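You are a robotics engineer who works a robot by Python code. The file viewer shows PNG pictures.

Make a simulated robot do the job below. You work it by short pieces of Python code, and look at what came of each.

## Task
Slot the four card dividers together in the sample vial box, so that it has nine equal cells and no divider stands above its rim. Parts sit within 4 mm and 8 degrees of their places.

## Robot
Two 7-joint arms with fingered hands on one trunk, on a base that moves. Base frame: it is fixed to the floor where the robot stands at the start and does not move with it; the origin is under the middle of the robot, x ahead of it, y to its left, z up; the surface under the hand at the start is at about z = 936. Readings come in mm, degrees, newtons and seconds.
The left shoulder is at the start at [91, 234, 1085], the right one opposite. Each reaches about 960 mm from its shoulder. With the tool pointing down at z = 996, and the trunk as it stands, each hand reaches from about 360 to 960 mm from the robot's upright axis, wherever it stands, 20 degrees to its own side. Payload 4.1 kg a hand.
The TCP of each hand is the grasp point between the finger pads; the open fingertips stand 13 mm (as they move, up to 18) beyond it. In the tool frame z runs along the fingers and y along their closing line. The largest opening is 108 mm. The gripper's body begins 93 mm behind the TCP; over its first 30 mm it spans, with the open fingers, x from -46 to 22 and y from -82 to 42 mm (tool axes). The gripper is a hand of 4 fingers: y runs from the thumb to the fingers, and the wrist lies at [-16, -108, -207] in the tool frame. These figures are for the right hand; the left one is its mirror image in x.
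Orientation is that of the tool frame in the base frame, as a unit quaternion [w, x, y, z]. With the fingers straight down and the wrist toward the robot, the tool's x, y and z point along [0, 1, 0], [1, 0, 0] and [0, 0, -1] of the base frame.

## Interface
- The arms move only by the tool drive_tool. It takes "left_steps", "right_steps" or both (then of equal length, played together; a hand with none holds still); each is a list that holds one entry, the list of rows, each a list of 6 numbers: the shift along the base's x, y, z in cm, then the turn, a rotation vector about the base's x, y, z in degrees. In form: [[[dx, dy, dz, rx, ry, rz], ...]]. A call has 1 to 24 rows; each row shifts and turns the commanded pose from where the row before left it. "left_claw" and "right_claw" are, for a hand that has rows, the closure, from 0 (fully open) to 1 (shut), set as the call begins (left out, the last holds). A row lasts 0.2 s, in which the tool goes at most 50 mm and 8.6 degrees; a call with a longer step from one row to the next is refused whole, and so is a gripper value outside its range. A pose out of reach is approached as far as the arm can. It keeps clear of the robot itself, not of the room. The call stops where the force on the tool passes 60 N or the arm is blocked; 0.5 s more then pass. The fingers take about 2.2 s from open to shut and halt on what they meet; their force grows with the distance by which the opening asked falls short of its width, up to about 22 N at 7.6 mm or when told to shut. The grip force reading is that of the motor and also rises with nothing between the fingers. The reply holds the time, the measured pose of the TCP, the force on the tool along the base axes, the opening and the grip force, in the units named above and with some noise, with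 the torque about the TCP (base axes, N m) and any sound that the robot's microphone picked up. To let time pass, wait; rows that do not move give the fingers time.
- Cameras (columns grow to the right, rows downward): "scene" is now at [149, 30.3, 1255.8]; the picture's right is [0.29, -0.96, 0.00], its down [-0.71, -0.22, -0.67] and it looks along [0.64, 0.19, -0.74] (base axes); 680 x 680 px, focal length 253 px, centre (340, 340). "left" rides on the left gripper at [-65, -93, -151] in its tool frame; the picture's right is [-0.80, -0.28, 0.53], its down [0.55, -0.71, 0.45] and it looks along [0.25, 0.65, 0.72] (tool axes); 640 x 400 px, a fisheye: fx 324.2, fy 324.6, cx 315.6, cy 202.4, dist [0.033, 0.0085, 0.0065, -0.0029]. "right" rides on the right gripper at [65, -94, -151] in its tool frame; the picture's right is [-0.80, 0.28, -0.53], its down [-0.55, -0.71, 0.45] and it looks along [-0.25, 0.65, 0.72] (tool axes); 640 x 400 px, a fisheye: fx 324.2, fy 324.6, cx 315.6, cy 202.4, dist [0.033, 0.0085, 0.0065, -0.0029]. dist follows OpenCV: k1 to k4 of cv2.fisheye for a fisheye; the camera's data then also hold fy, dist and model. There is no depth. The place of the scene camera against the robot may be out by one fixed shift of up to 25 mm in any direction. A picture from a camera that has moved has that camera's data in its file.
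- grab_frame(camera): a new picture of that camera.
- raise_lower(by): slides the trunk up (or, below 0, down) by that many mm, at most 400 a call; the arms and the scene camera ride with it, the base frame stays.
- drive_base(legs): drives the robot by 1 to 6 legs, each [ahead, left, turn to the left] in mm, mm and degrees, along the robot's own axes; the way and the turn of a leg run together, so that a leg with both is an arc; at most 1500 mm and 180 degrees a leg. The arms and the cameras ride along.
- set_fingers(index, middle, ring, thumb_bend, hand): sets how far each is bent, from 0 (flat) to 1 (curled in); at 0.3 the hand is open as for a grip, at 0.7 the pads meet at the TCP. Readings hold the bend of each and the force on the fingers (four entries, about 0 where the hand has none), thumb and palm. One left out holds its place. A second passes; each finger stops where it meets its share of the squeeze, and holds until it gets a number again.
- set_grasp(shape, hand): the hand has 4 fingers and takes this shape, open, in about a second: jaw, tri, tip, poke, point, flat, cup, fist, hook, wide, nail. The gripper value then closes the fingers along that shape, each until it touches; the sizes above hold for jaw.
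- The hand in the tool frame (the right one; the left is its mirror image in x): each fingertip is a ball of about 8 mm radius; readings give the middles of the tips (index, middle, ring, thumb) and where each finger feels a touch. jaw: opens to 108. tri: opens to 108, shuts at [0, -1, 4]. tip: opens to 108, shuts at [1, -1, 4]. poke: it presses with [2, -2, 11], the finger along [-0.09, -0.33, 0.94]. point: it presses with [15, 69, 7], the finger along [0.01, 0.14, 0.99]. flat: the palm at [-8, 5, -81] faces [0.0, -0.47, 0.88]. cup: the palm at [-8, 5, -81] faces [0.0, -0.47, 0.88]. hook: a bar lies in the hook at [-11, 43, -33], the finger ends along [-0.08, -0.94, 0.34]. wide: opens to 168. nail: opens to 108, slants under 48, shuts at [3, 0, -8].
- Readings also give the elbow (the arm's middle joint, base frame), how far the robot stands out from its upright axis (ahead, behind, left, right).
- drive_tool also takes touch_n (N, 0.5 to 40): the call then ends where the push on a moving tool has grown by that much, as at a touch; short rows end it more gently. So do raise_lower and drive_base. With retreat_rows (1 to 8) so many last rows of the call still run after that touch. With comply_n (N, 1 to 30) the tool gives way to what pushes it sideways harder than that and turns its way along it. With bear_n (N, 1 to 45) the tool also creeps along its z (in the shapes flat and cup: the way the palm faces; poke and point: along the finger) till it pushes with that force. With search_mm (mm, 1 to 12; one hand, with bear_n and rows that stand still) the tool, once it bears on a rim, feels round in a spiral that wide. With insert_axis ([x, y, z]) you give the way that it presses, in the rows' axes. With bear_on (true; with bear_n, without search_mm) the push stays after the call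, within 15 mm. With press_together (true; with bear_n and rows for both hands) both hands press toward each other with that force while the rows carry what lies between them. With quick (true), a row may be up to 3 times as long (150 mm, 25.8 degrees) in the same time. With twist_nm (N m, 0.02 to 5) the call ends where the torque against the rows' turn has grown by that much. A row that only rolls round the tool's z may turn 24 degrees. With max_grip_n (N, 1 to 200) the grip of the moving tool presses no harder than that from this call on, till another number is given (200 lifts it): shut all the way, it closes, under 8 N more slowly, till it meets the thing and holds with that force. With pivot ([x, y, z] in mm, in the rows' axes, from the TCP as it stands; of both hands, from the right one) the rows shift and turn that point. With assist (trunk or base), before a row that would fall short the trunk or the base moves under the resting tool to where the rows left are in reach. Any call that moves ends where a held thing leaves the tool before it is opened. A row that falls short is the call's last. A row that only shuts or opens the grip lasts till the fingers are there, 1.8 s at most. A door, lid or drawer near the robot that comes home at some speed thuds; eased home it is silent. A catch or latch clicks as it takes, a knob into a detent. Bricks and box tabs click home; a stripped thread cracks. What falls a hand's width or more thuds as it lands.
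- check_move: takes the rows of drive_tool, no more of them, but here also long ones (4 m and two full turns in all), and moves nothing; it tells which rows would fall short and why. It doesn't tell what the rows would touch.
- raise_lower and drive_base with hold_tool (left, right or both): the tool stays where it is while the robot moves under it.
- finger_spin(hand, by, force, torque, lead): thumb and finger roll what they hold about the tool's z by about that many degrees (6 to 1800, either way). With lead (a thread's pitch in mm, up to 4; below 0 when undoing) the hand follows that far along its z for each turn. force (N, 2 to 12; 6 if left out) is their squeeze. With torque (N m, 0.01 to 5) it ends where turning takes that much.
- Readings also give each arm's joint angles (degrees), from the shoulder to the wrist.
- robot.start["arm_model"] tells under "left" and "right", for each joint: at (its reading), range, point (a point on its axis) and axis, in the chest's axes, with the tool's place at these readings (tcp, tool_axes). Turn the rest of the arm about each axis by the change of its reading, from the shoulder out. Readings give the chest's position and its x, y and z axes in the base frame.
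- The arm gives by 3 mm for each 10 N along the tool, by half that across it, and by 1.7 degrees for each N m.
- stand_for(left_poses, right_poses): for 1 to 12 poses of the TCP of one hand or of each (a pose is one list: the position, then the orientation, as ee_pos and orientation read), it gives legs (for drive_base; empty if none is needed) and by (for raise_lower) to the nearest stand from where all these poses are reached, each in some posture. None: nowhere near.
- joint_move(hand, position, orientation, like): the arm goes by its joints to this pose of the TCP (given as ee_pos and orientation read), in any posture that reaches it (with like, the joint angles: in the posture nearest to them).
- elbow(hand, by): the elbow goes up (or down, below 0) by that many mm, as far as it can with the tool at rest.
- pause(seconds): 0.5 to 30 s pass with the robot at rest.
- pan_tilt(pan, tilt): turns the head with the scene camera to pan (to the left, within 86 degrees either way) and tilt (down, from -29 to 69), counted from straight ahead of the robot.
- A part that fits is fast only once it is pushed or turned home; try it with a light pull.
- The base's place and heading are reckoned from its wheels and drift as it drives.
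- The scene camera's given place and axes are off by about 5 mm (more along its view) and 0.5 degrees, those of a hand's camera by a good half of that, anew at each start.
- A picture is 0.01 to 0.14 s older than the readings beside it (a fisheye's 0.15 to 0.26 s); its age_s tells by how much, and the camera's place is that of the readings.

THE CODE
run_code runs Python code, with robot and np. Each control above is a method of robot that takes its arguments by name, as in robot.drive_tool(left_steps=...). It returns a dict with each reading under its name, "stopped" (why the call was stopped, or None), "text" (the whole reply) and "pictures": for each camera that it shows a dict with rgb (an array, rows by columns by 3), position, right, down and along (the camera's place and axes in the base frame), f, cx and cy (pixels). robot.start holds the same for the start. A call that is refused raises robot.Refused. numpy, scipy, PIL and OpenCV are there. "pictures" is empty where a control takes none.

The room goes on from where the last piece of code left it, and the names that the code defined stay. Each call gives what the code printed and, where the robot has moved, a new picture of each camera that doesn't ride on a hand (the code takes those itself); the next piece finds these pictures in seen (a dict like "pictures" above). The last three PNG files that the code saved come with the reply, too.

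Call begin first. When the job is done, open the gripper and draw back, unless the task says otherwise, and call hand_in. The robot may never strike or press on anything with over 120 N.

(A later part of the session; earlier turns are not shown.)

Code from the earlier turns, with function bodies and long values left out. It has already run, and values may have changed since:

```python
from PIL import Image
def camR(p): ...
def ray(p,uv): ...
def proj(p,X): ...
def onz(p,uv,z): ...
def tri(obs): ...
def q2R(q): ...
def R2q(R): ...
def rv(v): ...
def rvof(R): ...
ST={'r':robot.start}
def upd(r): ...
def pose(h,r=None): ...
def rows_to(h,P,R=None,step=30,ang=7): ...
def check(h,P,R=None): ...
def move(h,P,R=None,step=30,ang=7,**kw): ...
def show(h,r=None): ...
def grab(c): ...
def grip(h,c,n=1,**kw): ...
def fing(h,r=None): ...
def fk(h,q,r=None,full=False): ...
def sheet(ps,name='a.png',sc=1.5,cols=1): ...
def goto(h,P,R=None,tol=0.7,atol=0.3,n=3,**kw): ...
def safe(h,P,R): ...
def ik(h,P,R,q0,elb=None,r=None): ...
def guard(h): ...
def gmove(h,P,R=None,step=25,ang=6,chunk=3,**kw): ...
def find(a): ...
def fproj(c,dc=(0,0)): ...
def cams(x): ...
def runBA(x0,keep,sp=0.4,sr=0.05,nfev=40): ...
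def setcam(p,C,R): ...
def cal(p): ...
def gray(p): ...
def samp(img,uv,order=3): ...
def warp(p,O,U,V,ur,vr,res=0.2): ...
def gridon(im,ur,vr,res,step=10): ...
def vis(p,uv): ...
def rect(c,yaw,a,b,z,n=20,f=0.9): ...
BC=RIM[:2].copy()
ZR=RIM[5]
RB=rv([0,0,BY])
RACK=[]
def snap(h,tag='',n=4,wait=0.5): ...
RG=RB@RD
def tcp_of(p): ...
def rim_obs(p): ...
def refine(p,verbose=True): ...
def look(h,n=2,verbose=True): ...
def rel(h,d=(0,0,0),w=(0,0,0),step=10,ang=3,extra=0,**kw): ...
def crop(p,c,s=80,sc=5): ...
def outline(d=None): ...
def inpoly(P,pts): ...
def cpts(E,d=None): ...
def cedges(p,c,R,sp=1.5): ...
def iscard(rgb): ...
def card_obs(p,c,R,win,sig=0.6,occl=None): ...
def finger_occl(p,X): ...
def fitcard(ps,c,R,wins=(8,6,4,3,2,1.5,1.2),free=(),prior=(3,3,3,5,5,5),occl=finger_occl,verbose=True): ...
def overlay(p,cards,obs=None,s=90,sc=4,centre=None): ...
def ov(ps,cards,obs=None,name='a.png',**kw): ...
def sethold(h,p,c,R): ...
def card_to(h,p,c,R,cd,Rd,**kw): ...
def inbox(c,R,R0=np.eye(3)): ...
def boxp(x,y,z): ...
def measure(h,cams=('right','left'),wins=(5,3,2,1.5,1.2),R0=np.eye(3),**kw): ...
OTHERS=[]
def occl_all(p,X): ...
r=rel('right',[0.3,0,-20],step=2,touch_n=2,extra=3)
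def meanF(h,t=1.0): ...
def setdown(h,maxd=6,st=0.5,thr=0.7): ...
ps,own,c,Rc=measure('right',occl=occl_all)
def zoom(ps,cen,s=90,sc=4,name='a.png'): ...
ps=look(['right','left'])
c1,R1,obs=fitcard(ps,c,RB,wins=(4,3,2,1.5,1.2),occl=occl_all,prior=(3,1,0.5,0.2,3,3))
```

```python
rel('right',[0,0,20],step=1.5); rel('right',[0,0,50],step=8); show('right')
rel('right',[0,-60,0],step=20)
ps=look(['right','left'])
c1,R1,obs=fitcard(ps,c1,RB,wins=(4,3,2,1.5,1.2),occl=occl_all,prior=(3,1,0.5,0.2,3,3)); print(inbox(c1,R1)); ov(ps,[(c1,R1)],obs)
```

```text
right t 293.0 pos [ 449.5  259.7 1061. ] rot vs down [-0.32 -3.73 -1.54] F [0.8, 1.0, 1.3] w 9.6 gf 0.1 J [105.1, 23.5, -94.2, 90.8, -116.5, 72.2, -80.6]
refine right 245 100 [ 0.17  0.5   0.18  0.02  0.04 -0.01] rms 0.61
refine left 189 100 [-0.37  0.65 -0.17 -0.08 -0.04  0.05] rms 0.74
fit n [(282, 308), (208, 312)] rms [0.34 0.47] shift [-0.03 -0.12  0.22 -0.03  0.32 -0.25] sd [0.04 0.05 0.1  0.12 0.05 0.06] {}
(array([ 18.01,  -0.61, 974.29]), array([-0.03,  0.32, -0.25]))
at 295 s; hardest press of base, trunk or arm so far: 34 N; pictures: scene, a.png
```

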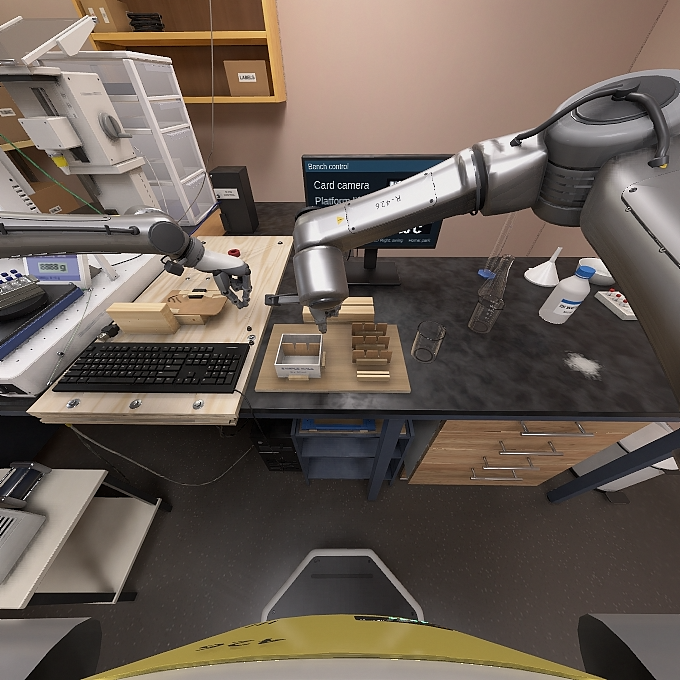

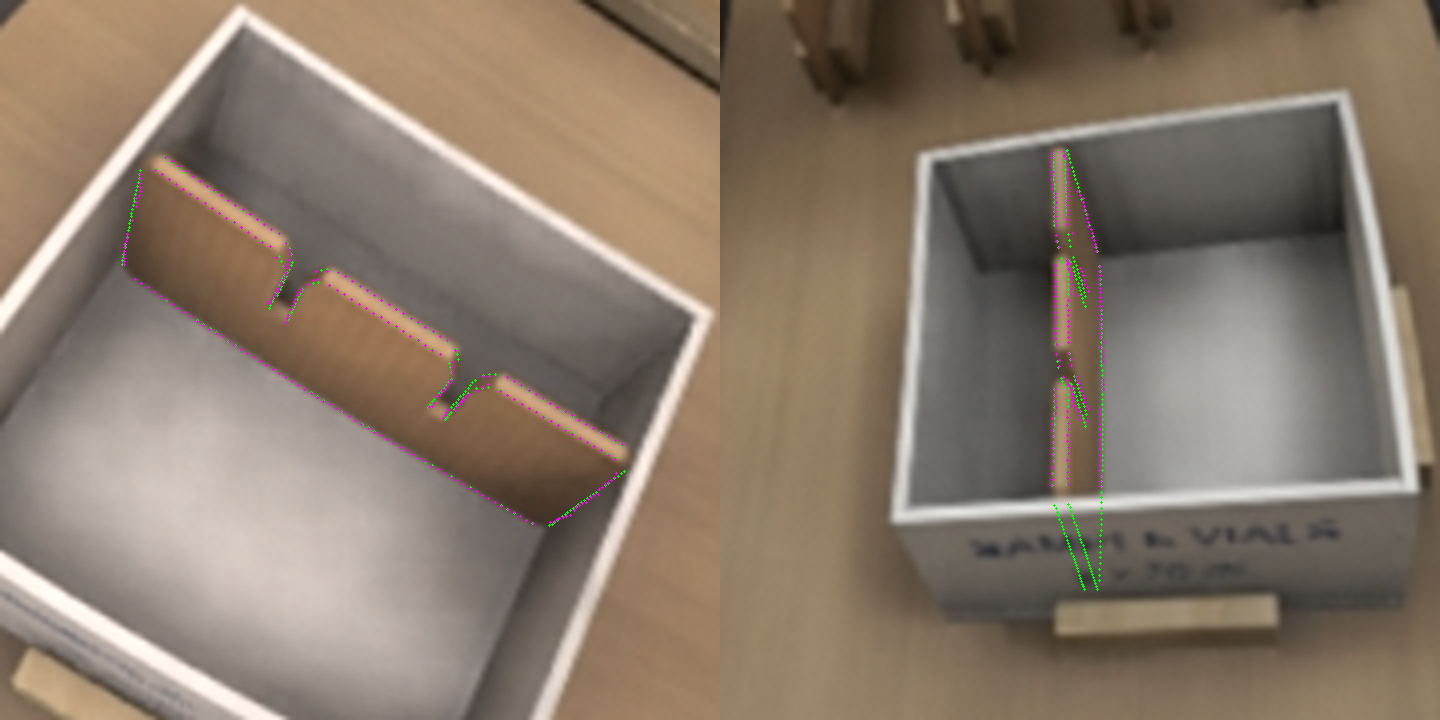

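```python
CA=(c1,R1); OTHERS=[CA]
RGp=rv([0,-3.7,0])@RG
def pick(k,yc,h='right',Rp=None,depth=7.5,pinch=(1.3,-0.6,3.7),gn=6):
    Rp=RGp if Rp is None else Rp
    Pt=np.array([RACK[k][0],yc,993.5-depth])-Rp@np.array(pinch)
    gmove(h,Pt+[0,0,70],Rp); grip(h,0.8)
    gmove(h,Pt+[0,0,25],Rp)
    q=look(h); P,R=tcp_of(q); print(P-Pt,rvof(Rp@R.T))
    r=rel(h,Pt-P,rvof(Rp@R.T),step=4,touch_n=3); show(h)
    if r['stopped']: raise RuntimeError('touch')
    q=look(h); P,R=tcp_of(q); print(P-Pt)
    grip(h,0.88); grip(h,1.0,max_grip_n=gn); upd(robot.pause(seconds=1)); fing(h); show(h)
    return look(h)
q=pick(1,77.1)
zoom([q],tcp_of(q)[0],100,5)
```

```text
refine right 134 72 [-0.34  0.59 -0.27  0.02 -0.05 -0.03] rms 0.74
[-0.23  0.08 25.34] [-0.42 -0.21  0.1 ]
right t 302.5 pos [424.8  75.9 989.5] rot vs down [-0.24 -3.32 -0.97] F [0.2, -0.6, -0.6] w 22.5 gf 0.0 J [96.4, 45.8, -102.0, 113.5, -131.5, 66.2, -75.0]
refine right 111 68 [ 0.32  0.49  0.03 -0.03 -0.09 -0.07] rms 0.69
[-0.34 -0.21  0.42]
right tip w 0.0 gf 5.6 bend [0.69, 1.0, 1.0, 0.7] tips [[1.8, 7.2, 4.9], [-9.4, -3.9, -62.3], [-27.5, -5.5, -70.2], [0.7, -7.4, 2.7]] ff [5.7, 0.1, 0.0, 0.0, 5.8, 0.0]
right t 307.2 pos [424.8  75.9 989.8] rot vs down [-0.24 -3.32 -0.97] F [-0.6, 0.1, 0.2] w 0.0 gf 5.6 J [96.5, 45.8, -101.9, 113.5, -131.5, 66.2, -75.0]
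refine right 104 68 [ 0.32  0.44  0.09 -0.04 -0.07 -0.07] rms 0.68
at 308 s; hardest press of base, trunk or arm so far: 34 N; pictures: scene, a.png
```

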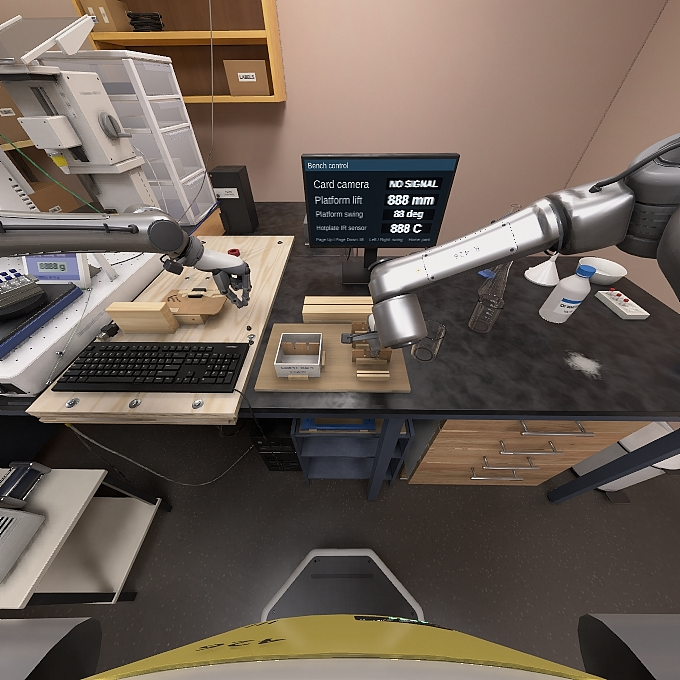

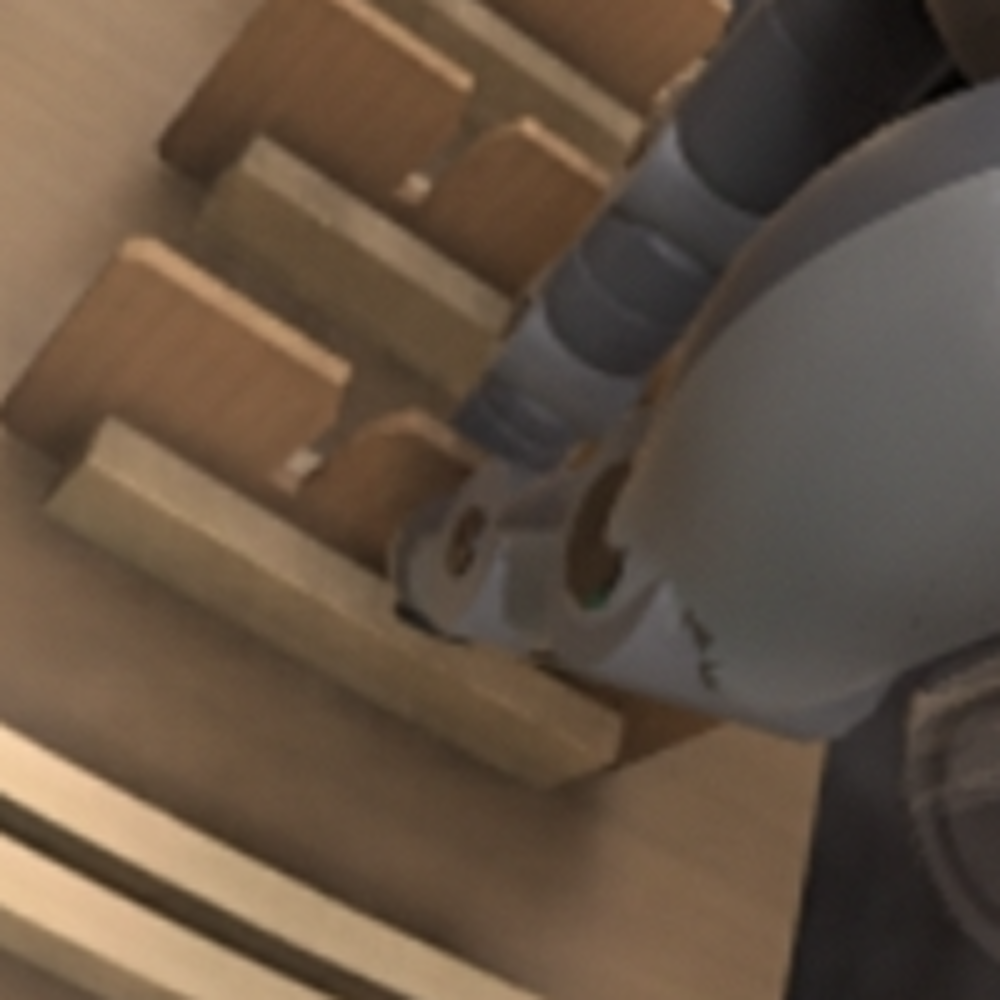

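```python
r=rel('right',[0,0,25],step=4); r=rel('right',[0,0,55],step=10); show('right'); fing('right')
move('left',[485,410,1075])
gmove('right',[413,260,1070],RGp); gmove('right',[413,260,1054],RGp); show('right'); fing('right')
ps,own,c,Rc=measure('right',wins=(8,6,4,3,2,1.5,1.2),occl=occl_all)
```

```text
right t 311.8 pos [ 424.3   75.9 1069.9] rot vs down [-0.24 -3.32 -0.97] F [-0.3, -0.1, 0.2] w 0.0 gf 6.0 J [103.7, 50.9, -98.8, 114.9, -121.2, 66.8, -81.8]
right tip w 0.0 gf 6.0 bend [0.69, 1.0, 1.0, 0.7] tips [[1.8, 7.2, 4.9], [-8.8, -3.2, -62.9], [-26.9, -3.6, -70.9], [0.7, -7.4, 2.7]] ff [5.8, 0.0, 0.0, 0.0, 5.7, 0.0]
right t 316.8 pos [ 413.8  260.2 1054.3] rot vs down [ 0.16 -4.05 -0.73] F [0.1, 0.1, 1.1] w 0.0 gf 5.5 J [105.3, 23.5, -93.8, 97.3, -118.3, 74.6, -75.1]
right tip w 0.0 gf 5.5 bend [0.69, 1.0, 1.0, 0.7] tips [[1.8, 7.2, 4.9], [-8.8, -3.2, -62.9], [-26.9, -3.6, -70.9], [0.8, -6.6, 3.9]] ff [5.9, 0.1, 0.1, 0.0, 6.0, 0.1]
refine right 234 77 [-0.34 -0.4  -0.17 -0.04 -0.05  0.02] rms 0.74
refine left 200 90 [-0.12 -0.01 -0.49 -0.08 -0.03  0.02] rms 0.76
fit n [(194, 332), (192, 308)] rms [0.4 0.4] shift [ 0.68 -0.69 -1.27 -0.82  1.05  2.7 ] sd [0.04 0.04 0.1  0.13 0.05 0.06] {}
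in hand [ 2.56 -0.8  19.34] [ 4.76  0.64 -3.56]
in box frame [ -16.74   -0.59 1035.51] [0.59 1.06 3.55]
at 318 s; hardest press of base, trunk or arm so far: 34 N; pictures: scene, a.png
```

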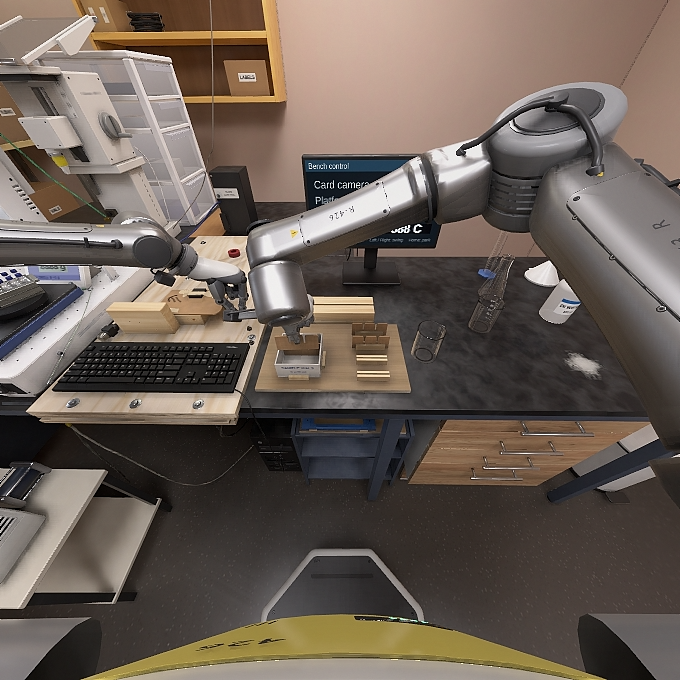

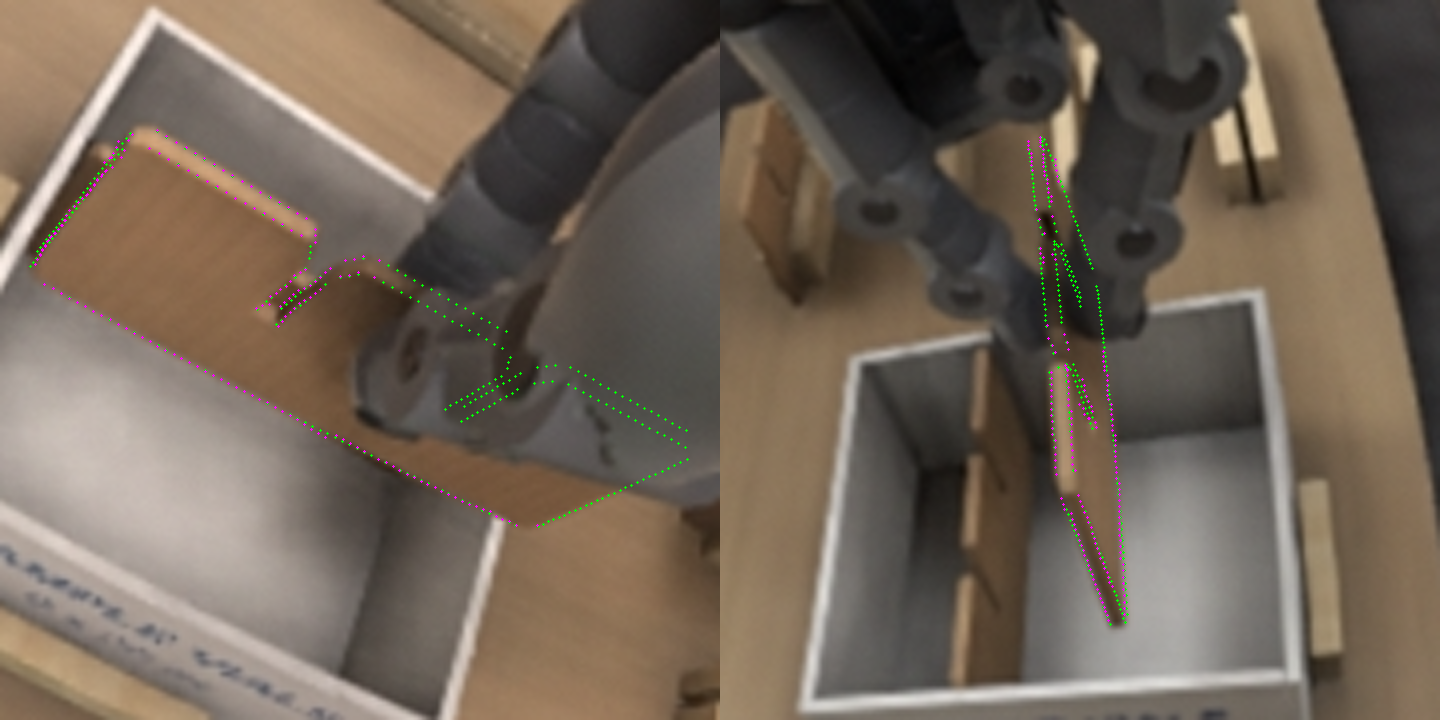

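```python
card_to('right',own,c,Rc,boxp(-16.9,-0.2,ZR+4+22.5),RB,step=4,ang=1.5); show('right')
ps,own,c,Rc=measure('right',occl=occl_all)
```

```text
move [ -0.66   0.64 -11.08] [-0.6  -1.05 -3.55]
right t 318.9 pos [ 412.4  260.7 1043. ] rot vs down [-0.81 -5.03 -4.38] F [0.2, -0.7, 0.9] w 0.0 gf 6.1 J [105.0, 21.1, -94.7, 96.1, -119.0, 77.6, -71.1]
refine right 183 72 [ 1.14  0.47  0.49 -0.01 -0.08 -0.04] rms 0.76
refine left 180 84 [ 0.03  0.12 -0.55 -0.08 -0.02  0.03] rms 0.72
fit n [(188, 332), (192, 309)] rms [0.34 0.46] shift [-0.2  -0.04  0.09 -0.08  0.37  0.03] sd [0.05 0.04 0.11 0.15 0.06 0.07] {}
in hand [ 2.51 -1.   19.23] [ 5.13  0.55 -3.6 ]
in box frame [ -16.96    0.19 1023.81] [-0.15  0.17  0.15]
at 320 s; hardest press of base, trunk or arm so far: 34 N; pictures: scene, a.png
```

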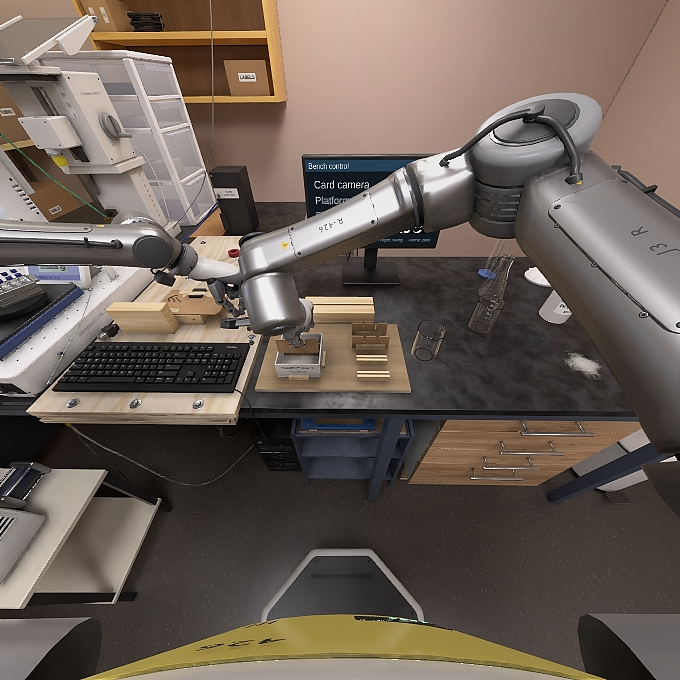

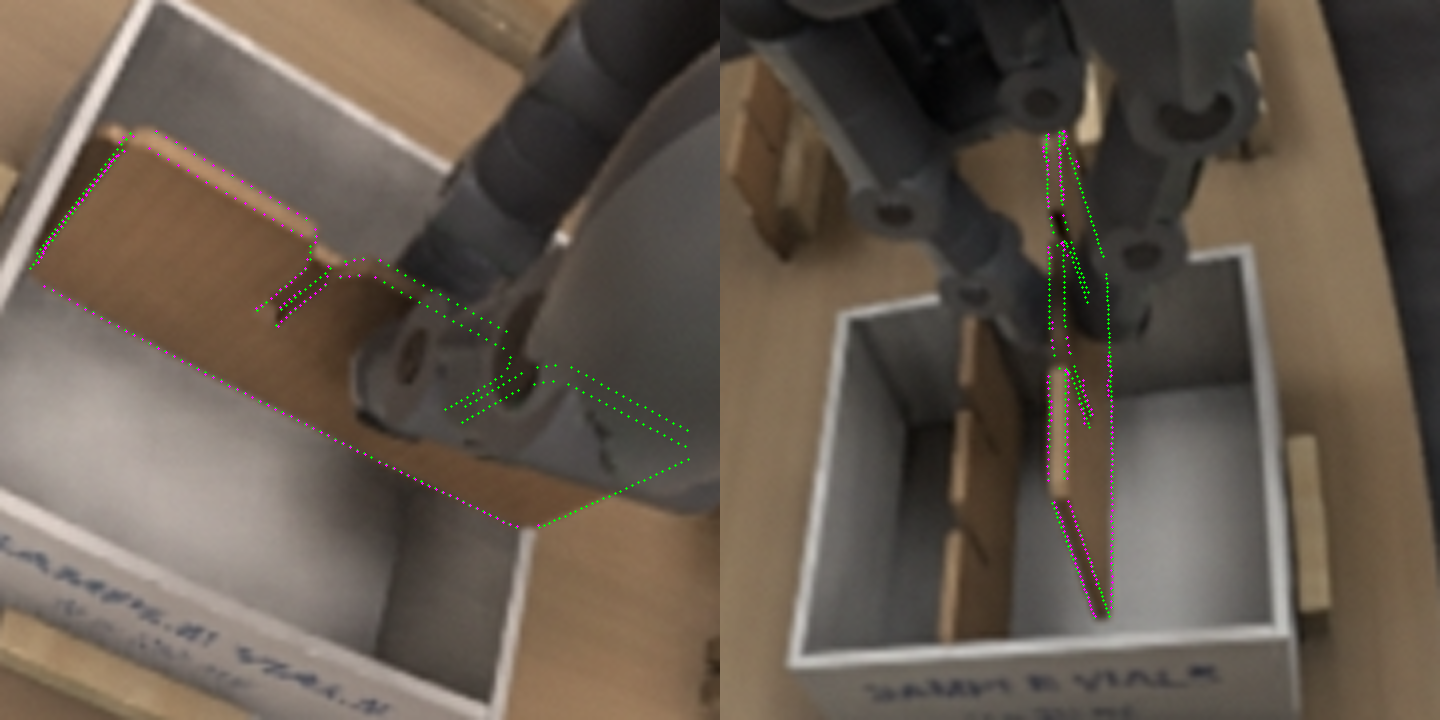

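```python
r=rel('right',[0,-0.3,-10],step=1,touch_n=2,extra=3); show('right'); print(r.get('right_mean force'))
assert not r['stopped']
ps,own,c,Rc=measure('right',occl=occl_all)
e=boxp(-16.9,-0.3,0)-c
r=rel('right',[e[0],e[1],-18],step=2,touch_n=2,extra=3); show('right'); print(r.get('right_mean force'))
assert not r['stopped']
r=rel('right',[0,0,-17],step=2,touch_n=2,extra=3); show('right'); print(r.get('right_mean force'))
ps,own,c,Rc=measure('right',occl=occl_all); print(own['right_F'])
```

```text
right t 323.3 pos [ 412.4  261.  1034.9] rot vs down [-0.65 -5.03 -4.22] F [0.0, -0.3, -0.4] w 0.0 gf 5.7 J [104.3, 20.4, -95.2, 96.0, -119.8, 77.4, -70.4]
[0.15, -0.1, 0.32]
refine right 211 68 [ 0.36  0.45 -0.9  -0.   -0.    0.01] rms 0.79
refine left 193 84 [-0.02  0.11 -0.47 -0.06 -0.03  0.03] rms 0.71
fit n [(180, 332), (191, 310)] rms [0.33 0.42] shift [-0.24  0.23  0.18  0.43  0.14  0.31] sd [0.05 0.05 0.1  0.14 0.06 0.07] {}
in hand [ 2.72 -1.23 19.03] [ 5.29  0.99 -3.89]
in box frame [ -17.96    0.95 1014.27] [0.27 0.33 0.44]
right t 327.4 pos [ 413.6  260.8 1014.7] rot vs down [-0.65 -5.03 -4.22] F [-0.3, -0.6, -0.1] w 0.0 gf 5.8 J [102.8, 19.5, -96.3, 95.3, -121.5, 76.7, -69.5]
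[-0.06, 0.09, 0.11]
right t 330.3 pos [415.3 260.1 999. ] rot vs down [-0.65 -5.03 -4.22] F [1.8, -0.6, 0.2] w 0.0 gf 6.3 J [101.5, 18.6, -97.2, 94.8, -123.0, 76.3, -68.6]
[-0.02, 0.14, -0.13]
refine right 166 58 [-0.43  0.58 -0.17 -0.04  0.02 -0.03] rms 0.82
refine left 178 74 [-0.04  0.12 -0.47 -0.06 -0.04  0.03] rms 0.75
fit n [(138, 332), (114, 310)] rms [0.17 0.4 ] shift [ 0.11  0.1   0.17  0.14 -0.08  0.42] sd [0.06 0.06 0.11 0.2  0.06 0.1 ] {}
in hand [ 2.82 -1.11 18.87] [ 5.21  1.15 -4.3 ]
in box frame [-16.49  -0.16 979.65] [0.44 0.22 0.88]
[-0.01  0.19 -0.17]
at 331 s; hardest press of base, trunk or arm so far: 34 N; pictures: scene, a.png
```

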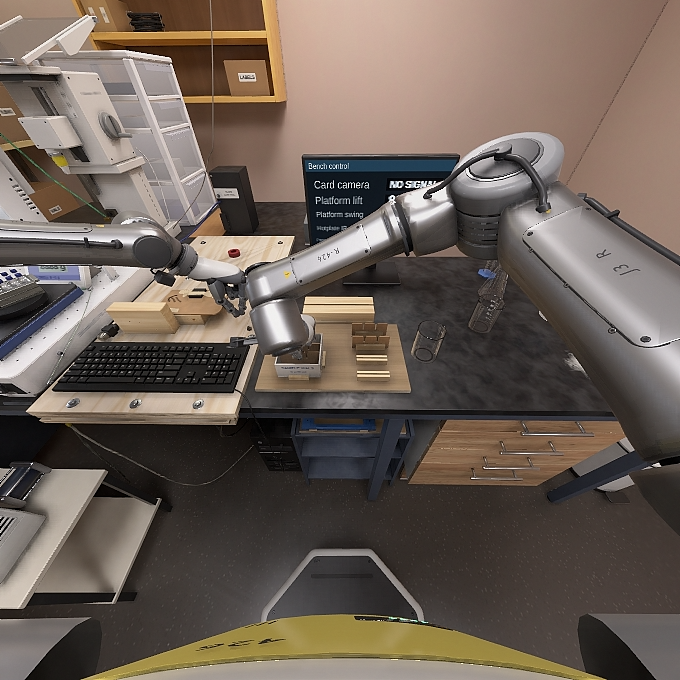

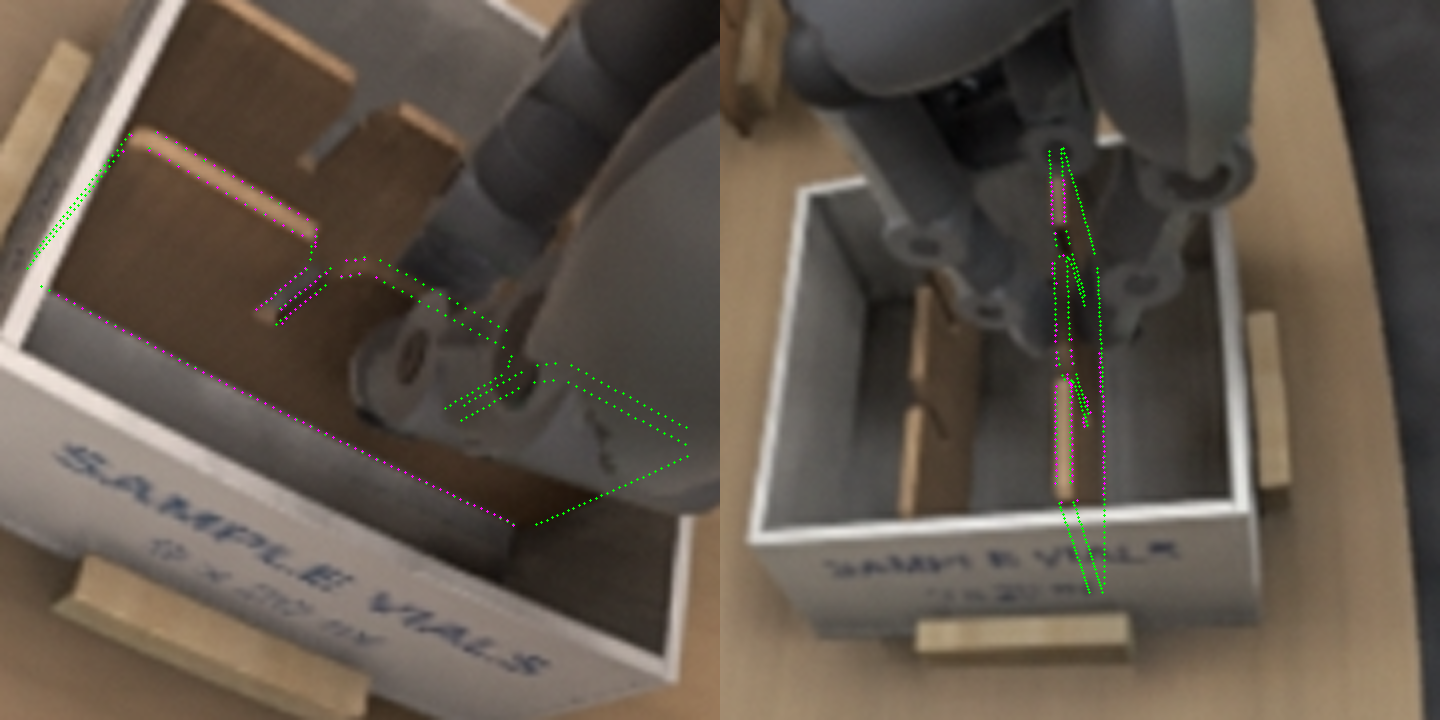

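```python
card_to('right',own,c,Rc,boxp(-17.0,-0.4,976.3),RB@rv([0,0,-0.2])@rv([0.2,0,0]),step=1,ang=0.5,touch_n=2)
ps,own,c,Rc=measure('right',occl=occl_all)
e=boxp(-17.0,-0.4,0)-c; print(e[:2])
if np.hypot(e[0],e[1])>0.4: rel('right',[e[0],e[1],-0.5])
setdown('right',5,thr=0.5)
ps,own,c,Rc=measure('right',occl=occl_all); print(own['right_F'])
```

```text
move [-0.63 -0.14 -3.34] [-0.25 -0.21 -1.08]
refine right 163 57 [-0.06  0.33  0.06  0.03 -0.03 -0.02] rms 0.83
refine left 185 72 [-0.03  0.15 -0.49 -0.07 -0.03  0.03] rms 0.71
fit n [(125, 332), (102, 312)] rms [0.3  0.36] shift [ 0.1  -0.09 -0.31  0.01  0.11 -0.02] sd [0.06 0.07 0.16 0.24 0.07 0.1 ] {}
in hand [ 2.74 -1.03 19.19] [ 5.32  1.16 -4.28]
in box frame [-17.22  -0.14 976.28] [ 0.38  0.43 -0.18]
[ 0.22 -0.27]
0.5 [ 0.28 -0.17  0.09] [412.3, 259.1, 995.1] [6.0, 0.1, 0.0, 0.0, 6.1, 0.0]
1.0 [ 0.22  0.05 -0.06] [413.2, 260.8, 992.8] [5.9, 0.0, 0.0, 0.0, 5.9, 0.1]
1.5 [ 0.42 -0.06  0.02] [413.3, 260.8, 992.8] [6.2, 0.0, 0.1, 0.1, 6.2, 0.1]
2.0 [ 0.52 -0.11  0.78] [412.2, 260.0, 994.4] [6.6, 0.0, 0.0, 0.1, 6.7, 0.0]
refine right 178 58 [ 0.38  0.17 -0.45 -0.06  0.02  0.07] rms 0.87
refine left 188 72 [-0.04  0.14 -0.44 -0.06 -0.03  0.04] rms 0.7
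fit n [(117, 332), (114, 311)] rms [0.19 0.38] shift [-0.35  0.14  0.34  0.11  0.34 -0.08] sd [0.07 0.07 0.17 0.25 0.07 0.11] {}
in hand [ 2.85 -1.36 18.82] [ 5.66  1.25 -4.2 ]
in box frame [-17.78  -0.56 974.22] [ 0.46  0.8  -0.28]
[-0.04  0.04  0.74]
at 343 s; hardest press of base, trunk or arm so far: 34 N; pictures: scene, a.png
```

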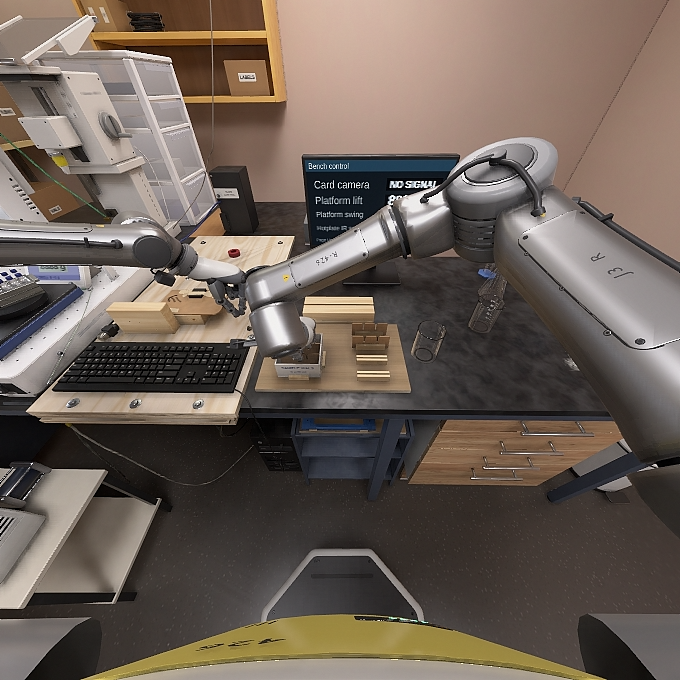

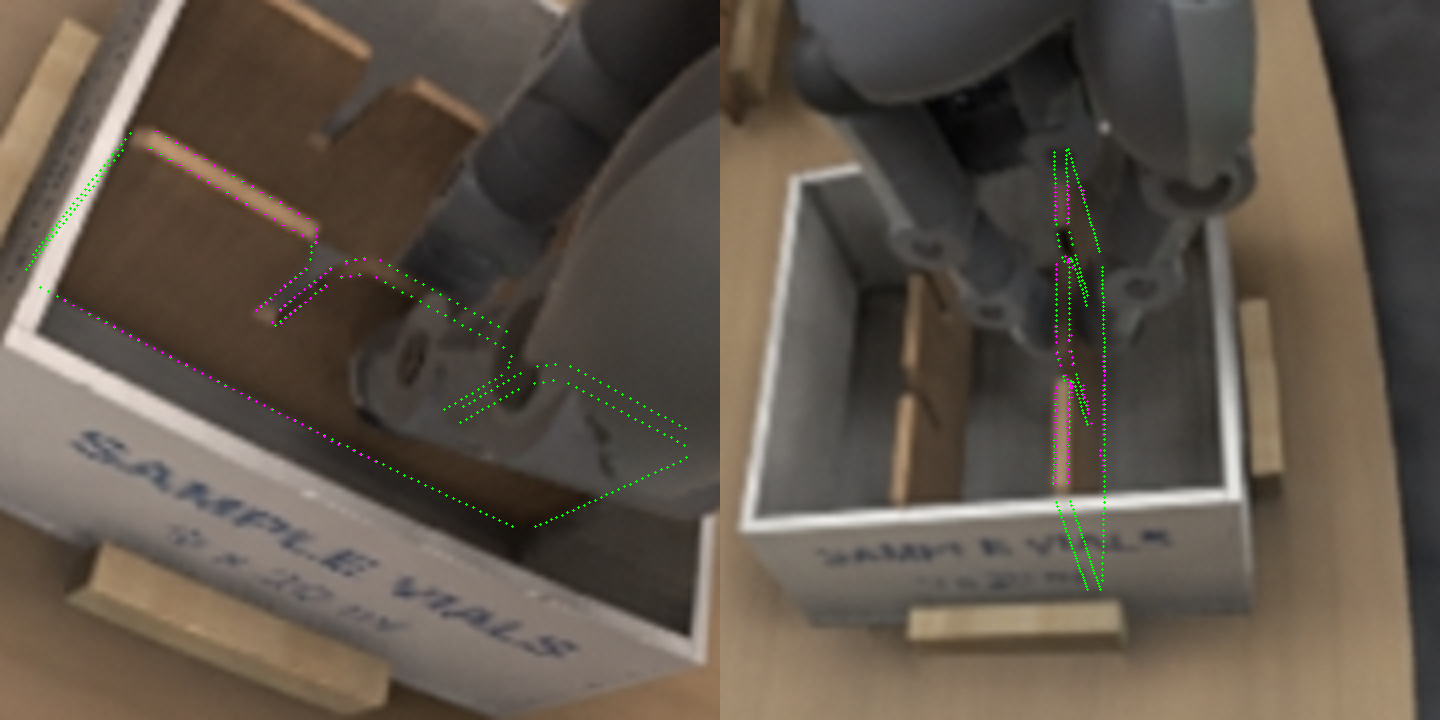

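```python
rel('right',[0,0,1.0])
rel('right',[0.7,0,0],[0,-0.5,0])
ps,own,c,Rc=measure('right',occl=occl_all); print(own['right_F'])
setdown('right',3,thr=0.5)
ps,own,c,Rc=measure('right',occl=occl_all); print(own['right_F'])
```

```text
refine right 166 57 [-0.22  0.03  0.48 -0.05 -0.06 -0.05] rms 0.81
refine left 178 72 [-0.05  0.08 -0.47 -0.06 -0.03  0.04] rms 0.72
fit n [(123, 332), (116, 312)] rms [0.29 0.46] shift [ 0.33 -0.2  -0.26 -0.58 -0.09 -0.23] sd [0.07 0.07 0.17 0.25 0.08 0.1 ] {}
in hand [ 2.68 -1.04 19.11] [ 5.56  0.66 -4.  ]
in box frame [-16.76  -0.52 975.25] [-0.14  0.25 -0.47]
[-0.21  0.17  0.06]
0.5 [-0.05  0.   -0.14] [413.5, 260.4, 993.4] [5.8, 0.0, 0.0, 0.0, 5.8, 0.0]
1.0 [ 0.03 -0.18  0.32] [413.9, 260.5, 992.9] [6.0, 0.1, 0.0, 0.0, 6.0, 0.0]
1.5 [ 0.   -0.2   1.87] [414.4, 259.6, 993.4] [6.1, 0.1, 0.1, 0.0, 6.0, 0.0]
refine right 166 56 [-0.62  0.52 -0.38  0.   -0.05 -0.05] rms 0.89
refine left 183 71 [-0.03  0.06 -0.49 -0.08 -0.02  0.03] rms 0.78
fit n [(114, 332), (112, 311)] rms [0.22 0.5 ] shift [-0.31  0.16  0.58  0.29  0.11  0.06] sd [0.08 0.08 0.19 0.3  0.07 0.13] {}
in hand [ 2.81 -1.3  18.51] [ 5.68  0.95 -4.04]
in box frame [-16.57  -0.1  974.35] [ 0.15  0.36 -0.42]
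[ 0.07 -0.33  1.56]
at 353 s; hardest press of base, trunk or arm so far: 34 N; pictures: scene, a.png
```

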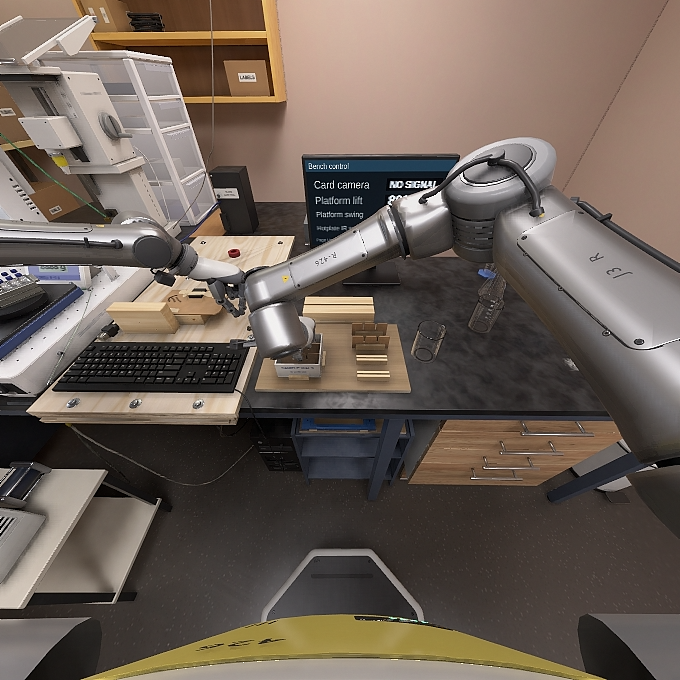

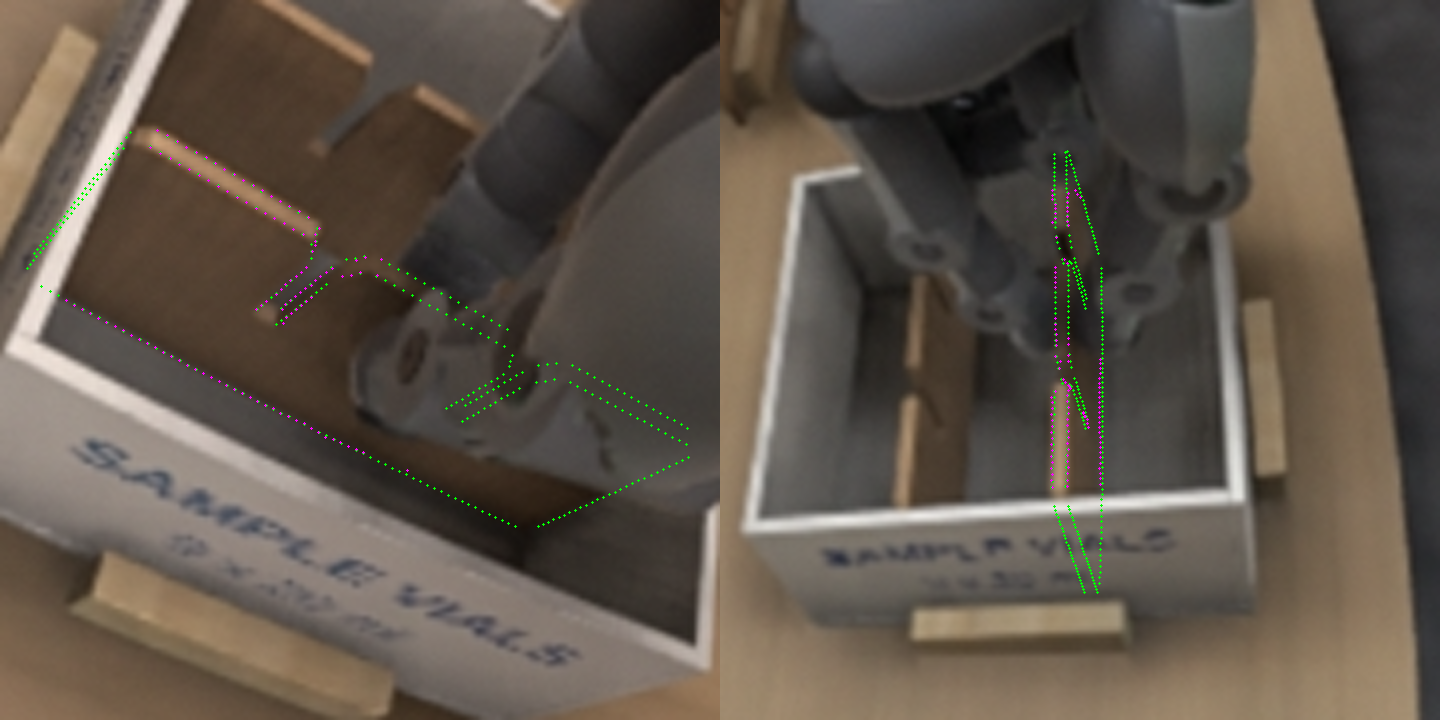

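```python
grip('right',1.0,n=3,max_grip_n=2); fing('right'); print(meanF('right'))
grip('right',0.94,n=3); fing('right'); print(meanF('right')); fing('right')
ps=look(['right','left'])
c2,R2,obs=fitcard(ps,c,RB,wins=(4,3,2,1.5,1.2),occl=occl_all,prior=(3,1,0.5,0.2,3,3)); print(inbox(c2,R2)); ov(ps,[(c2,R2),CA],obs)
```

```text
right tip w 0.0 gf 1.9 bend [0.67, 0.97, 0.98, 0.7] tips [[0.7, 7.4, 4.8], [-9.0, -3.6, -57.1], [-26.9, -7.2, -64.5], [0.4, -8.1, 4.6]] ff [3.0, 0.1, 0.0, 0.1, 2.8, 0.0]
[-0.08  0.45  2.39]
right tip w 3.8 gf 0.1 bend [0.66, 0.93, 0.95, 0.68] tips [[0.7, 10.4, 5.4], [-9.2, -3.6, -51.4], [-26.8, -8.6, -60.1], [-0.5, -12.6, 4.5]] ff [0.0, 0.0, 0.0, 0.0, 0.0, 0.0]
[-0.09  0.01  0.08]
right tip w 3.8 gf 0.1 bend [0.66, 0.93, 0.95, 0.68] tips [[0.7, 10.4, 5.4], [-9.2, -3.6, -51.4], [-26.8, -8.6, -60.1], [-0.5, -12.6, 4.5]] ff [0.1, 0.1, 0.0, 0.1, 0.1, 0.1]
refine right 170 56 [-0.64  0.58 -0.54  0.   -0.06 -0.06] rms 0.85
refine left 189 71 [-0.08  0.03 -0.63 -0.06 -0.04  0.04] rms 0.74
fit n [(108, 332), (129, 311)] rms [0.19 0.47] shift [ 0.39 -0.13 -0.25  0.26  0.63 -0.17] sd [0.06 0.07 0.12 0.14 0.07 0.09] {}
(array([-16.18,  -0.23, 974.1 ]), array([ 0.26,  0.63, -0.17]))
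at 359 s; hardest press of base, trunk or arm so far: 34 N; pictures: scene, a.png
```

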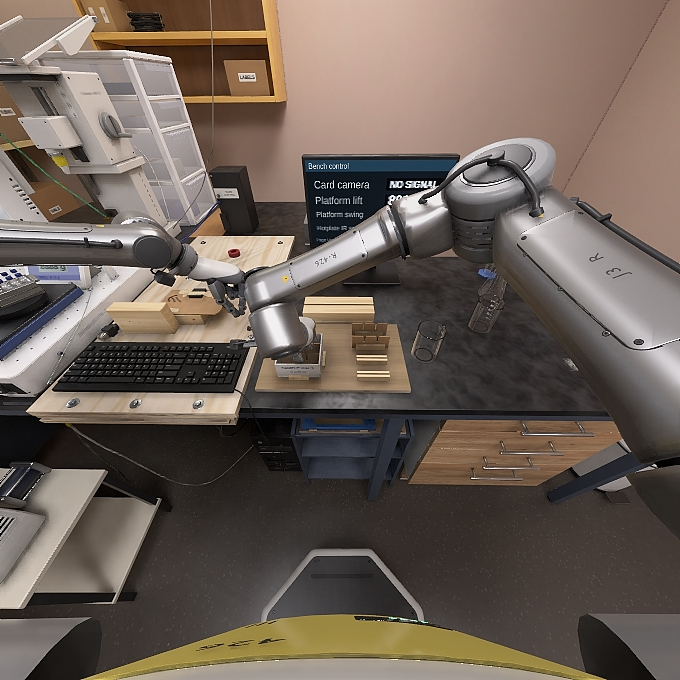

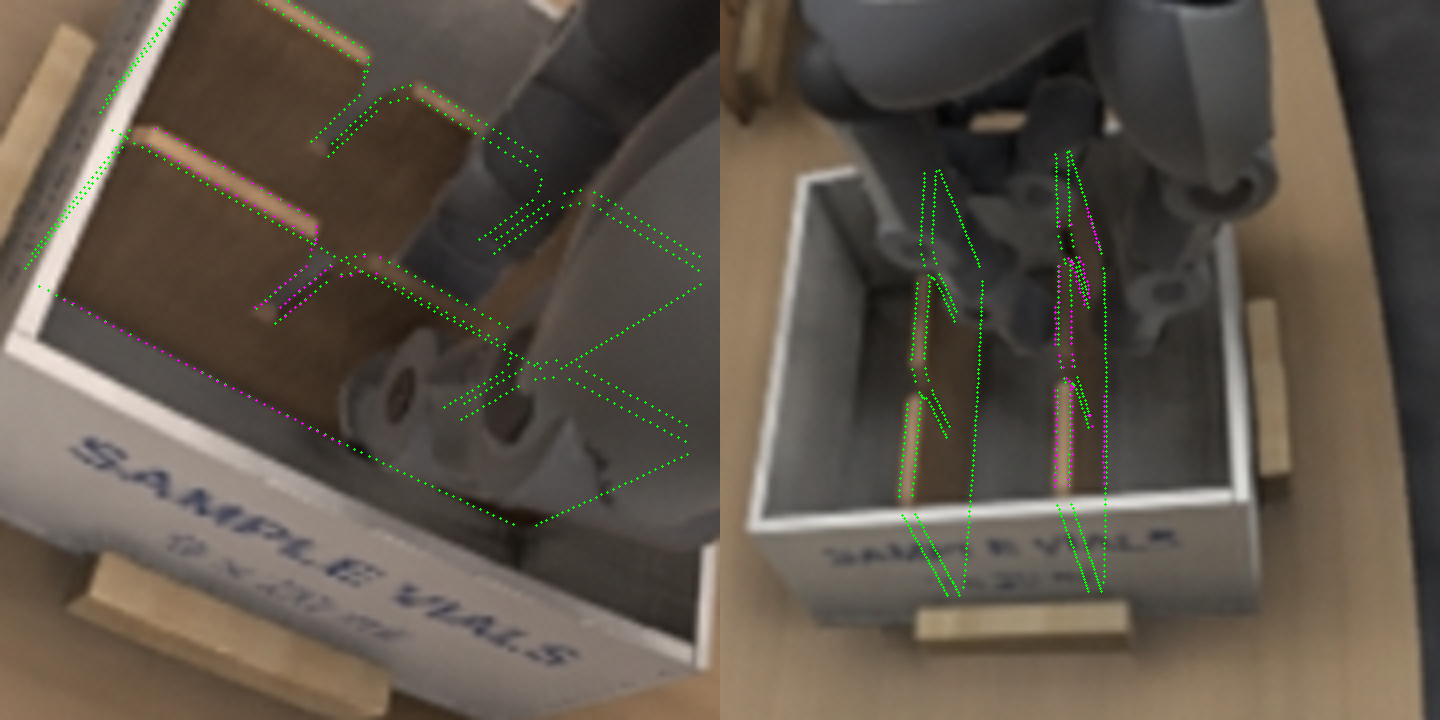

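```python
rel('right',[0,0,20],step=1.5); rel('right',[0,0,50],step=8); show('right')
gmove('right',[480,200,1070],RG)
ps=look(['right','left'])
OTHERS=[CA]; c2,R2,obs=fitcard(ps,c2,RB,wins=(4,3,2,1.5,1.2),occl=occl_all,prior=(3,1,0.5,0.2,3,3)); print(inbox(c2,R2)); CB=(c2,R2)
OTHERS=[CB]; c1,R1,obs=fitcard(ps,c1,RB,wins=(4,3,2,1.5,1.2),occl=occl_all,prior=(3,1,0.5,0.2,3,3)); print(inbox(c1,R1)); CA=(c1,R1)
OTHERS=[CA,CB]; ov(ps,[CA,CB],centre=boxp(0,0,985))
```

```text
right t 364.6 pos [ 413.8  260.3 1060.8] rot vs down [-0.89 -5.43 -5.27] F [-0.9, -0.5, 0.4] w 3.8 gf 0.0 J [106.5, 21.8, -93.8, 96.2, -117.3, 78.8, -71.5]
refine right 225 90 [-0.03  1.07  0.04 -0.09 -0.    0.03] rms 0.67
refine left 196 100 [-0.15  0.14  0.01 -0.1   0.04 -0.07] rms 0.74
fit n [(269, 308), (175, 312)] rms [0.34 0.4 ] shift [-0.16 -0.33  0.56 -0.04  0.14 -0.33] sd [0.04 0.06 0.3  0.18 0.05 0.04] {}
(array([-16.34,  -0.56, 974.66]), array([-0.04,  0.14, -0.33]))
fit n [(286, 308), (211, 310)] rms [0.33 0.35] shift [ 0.06  0.08 -0.27  0.01  0.22 -0.2 ] sd [0.05 0.05 0.17 0.15 0.05 0.05] {}
(array([ 18.07,  -0.53, 974.02]), array([ 0.01,  0.22, -0.2 ]))
at 368 s; hardest press of base, trunk or arm so far: 34 N; pictures: scene, a.png
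```

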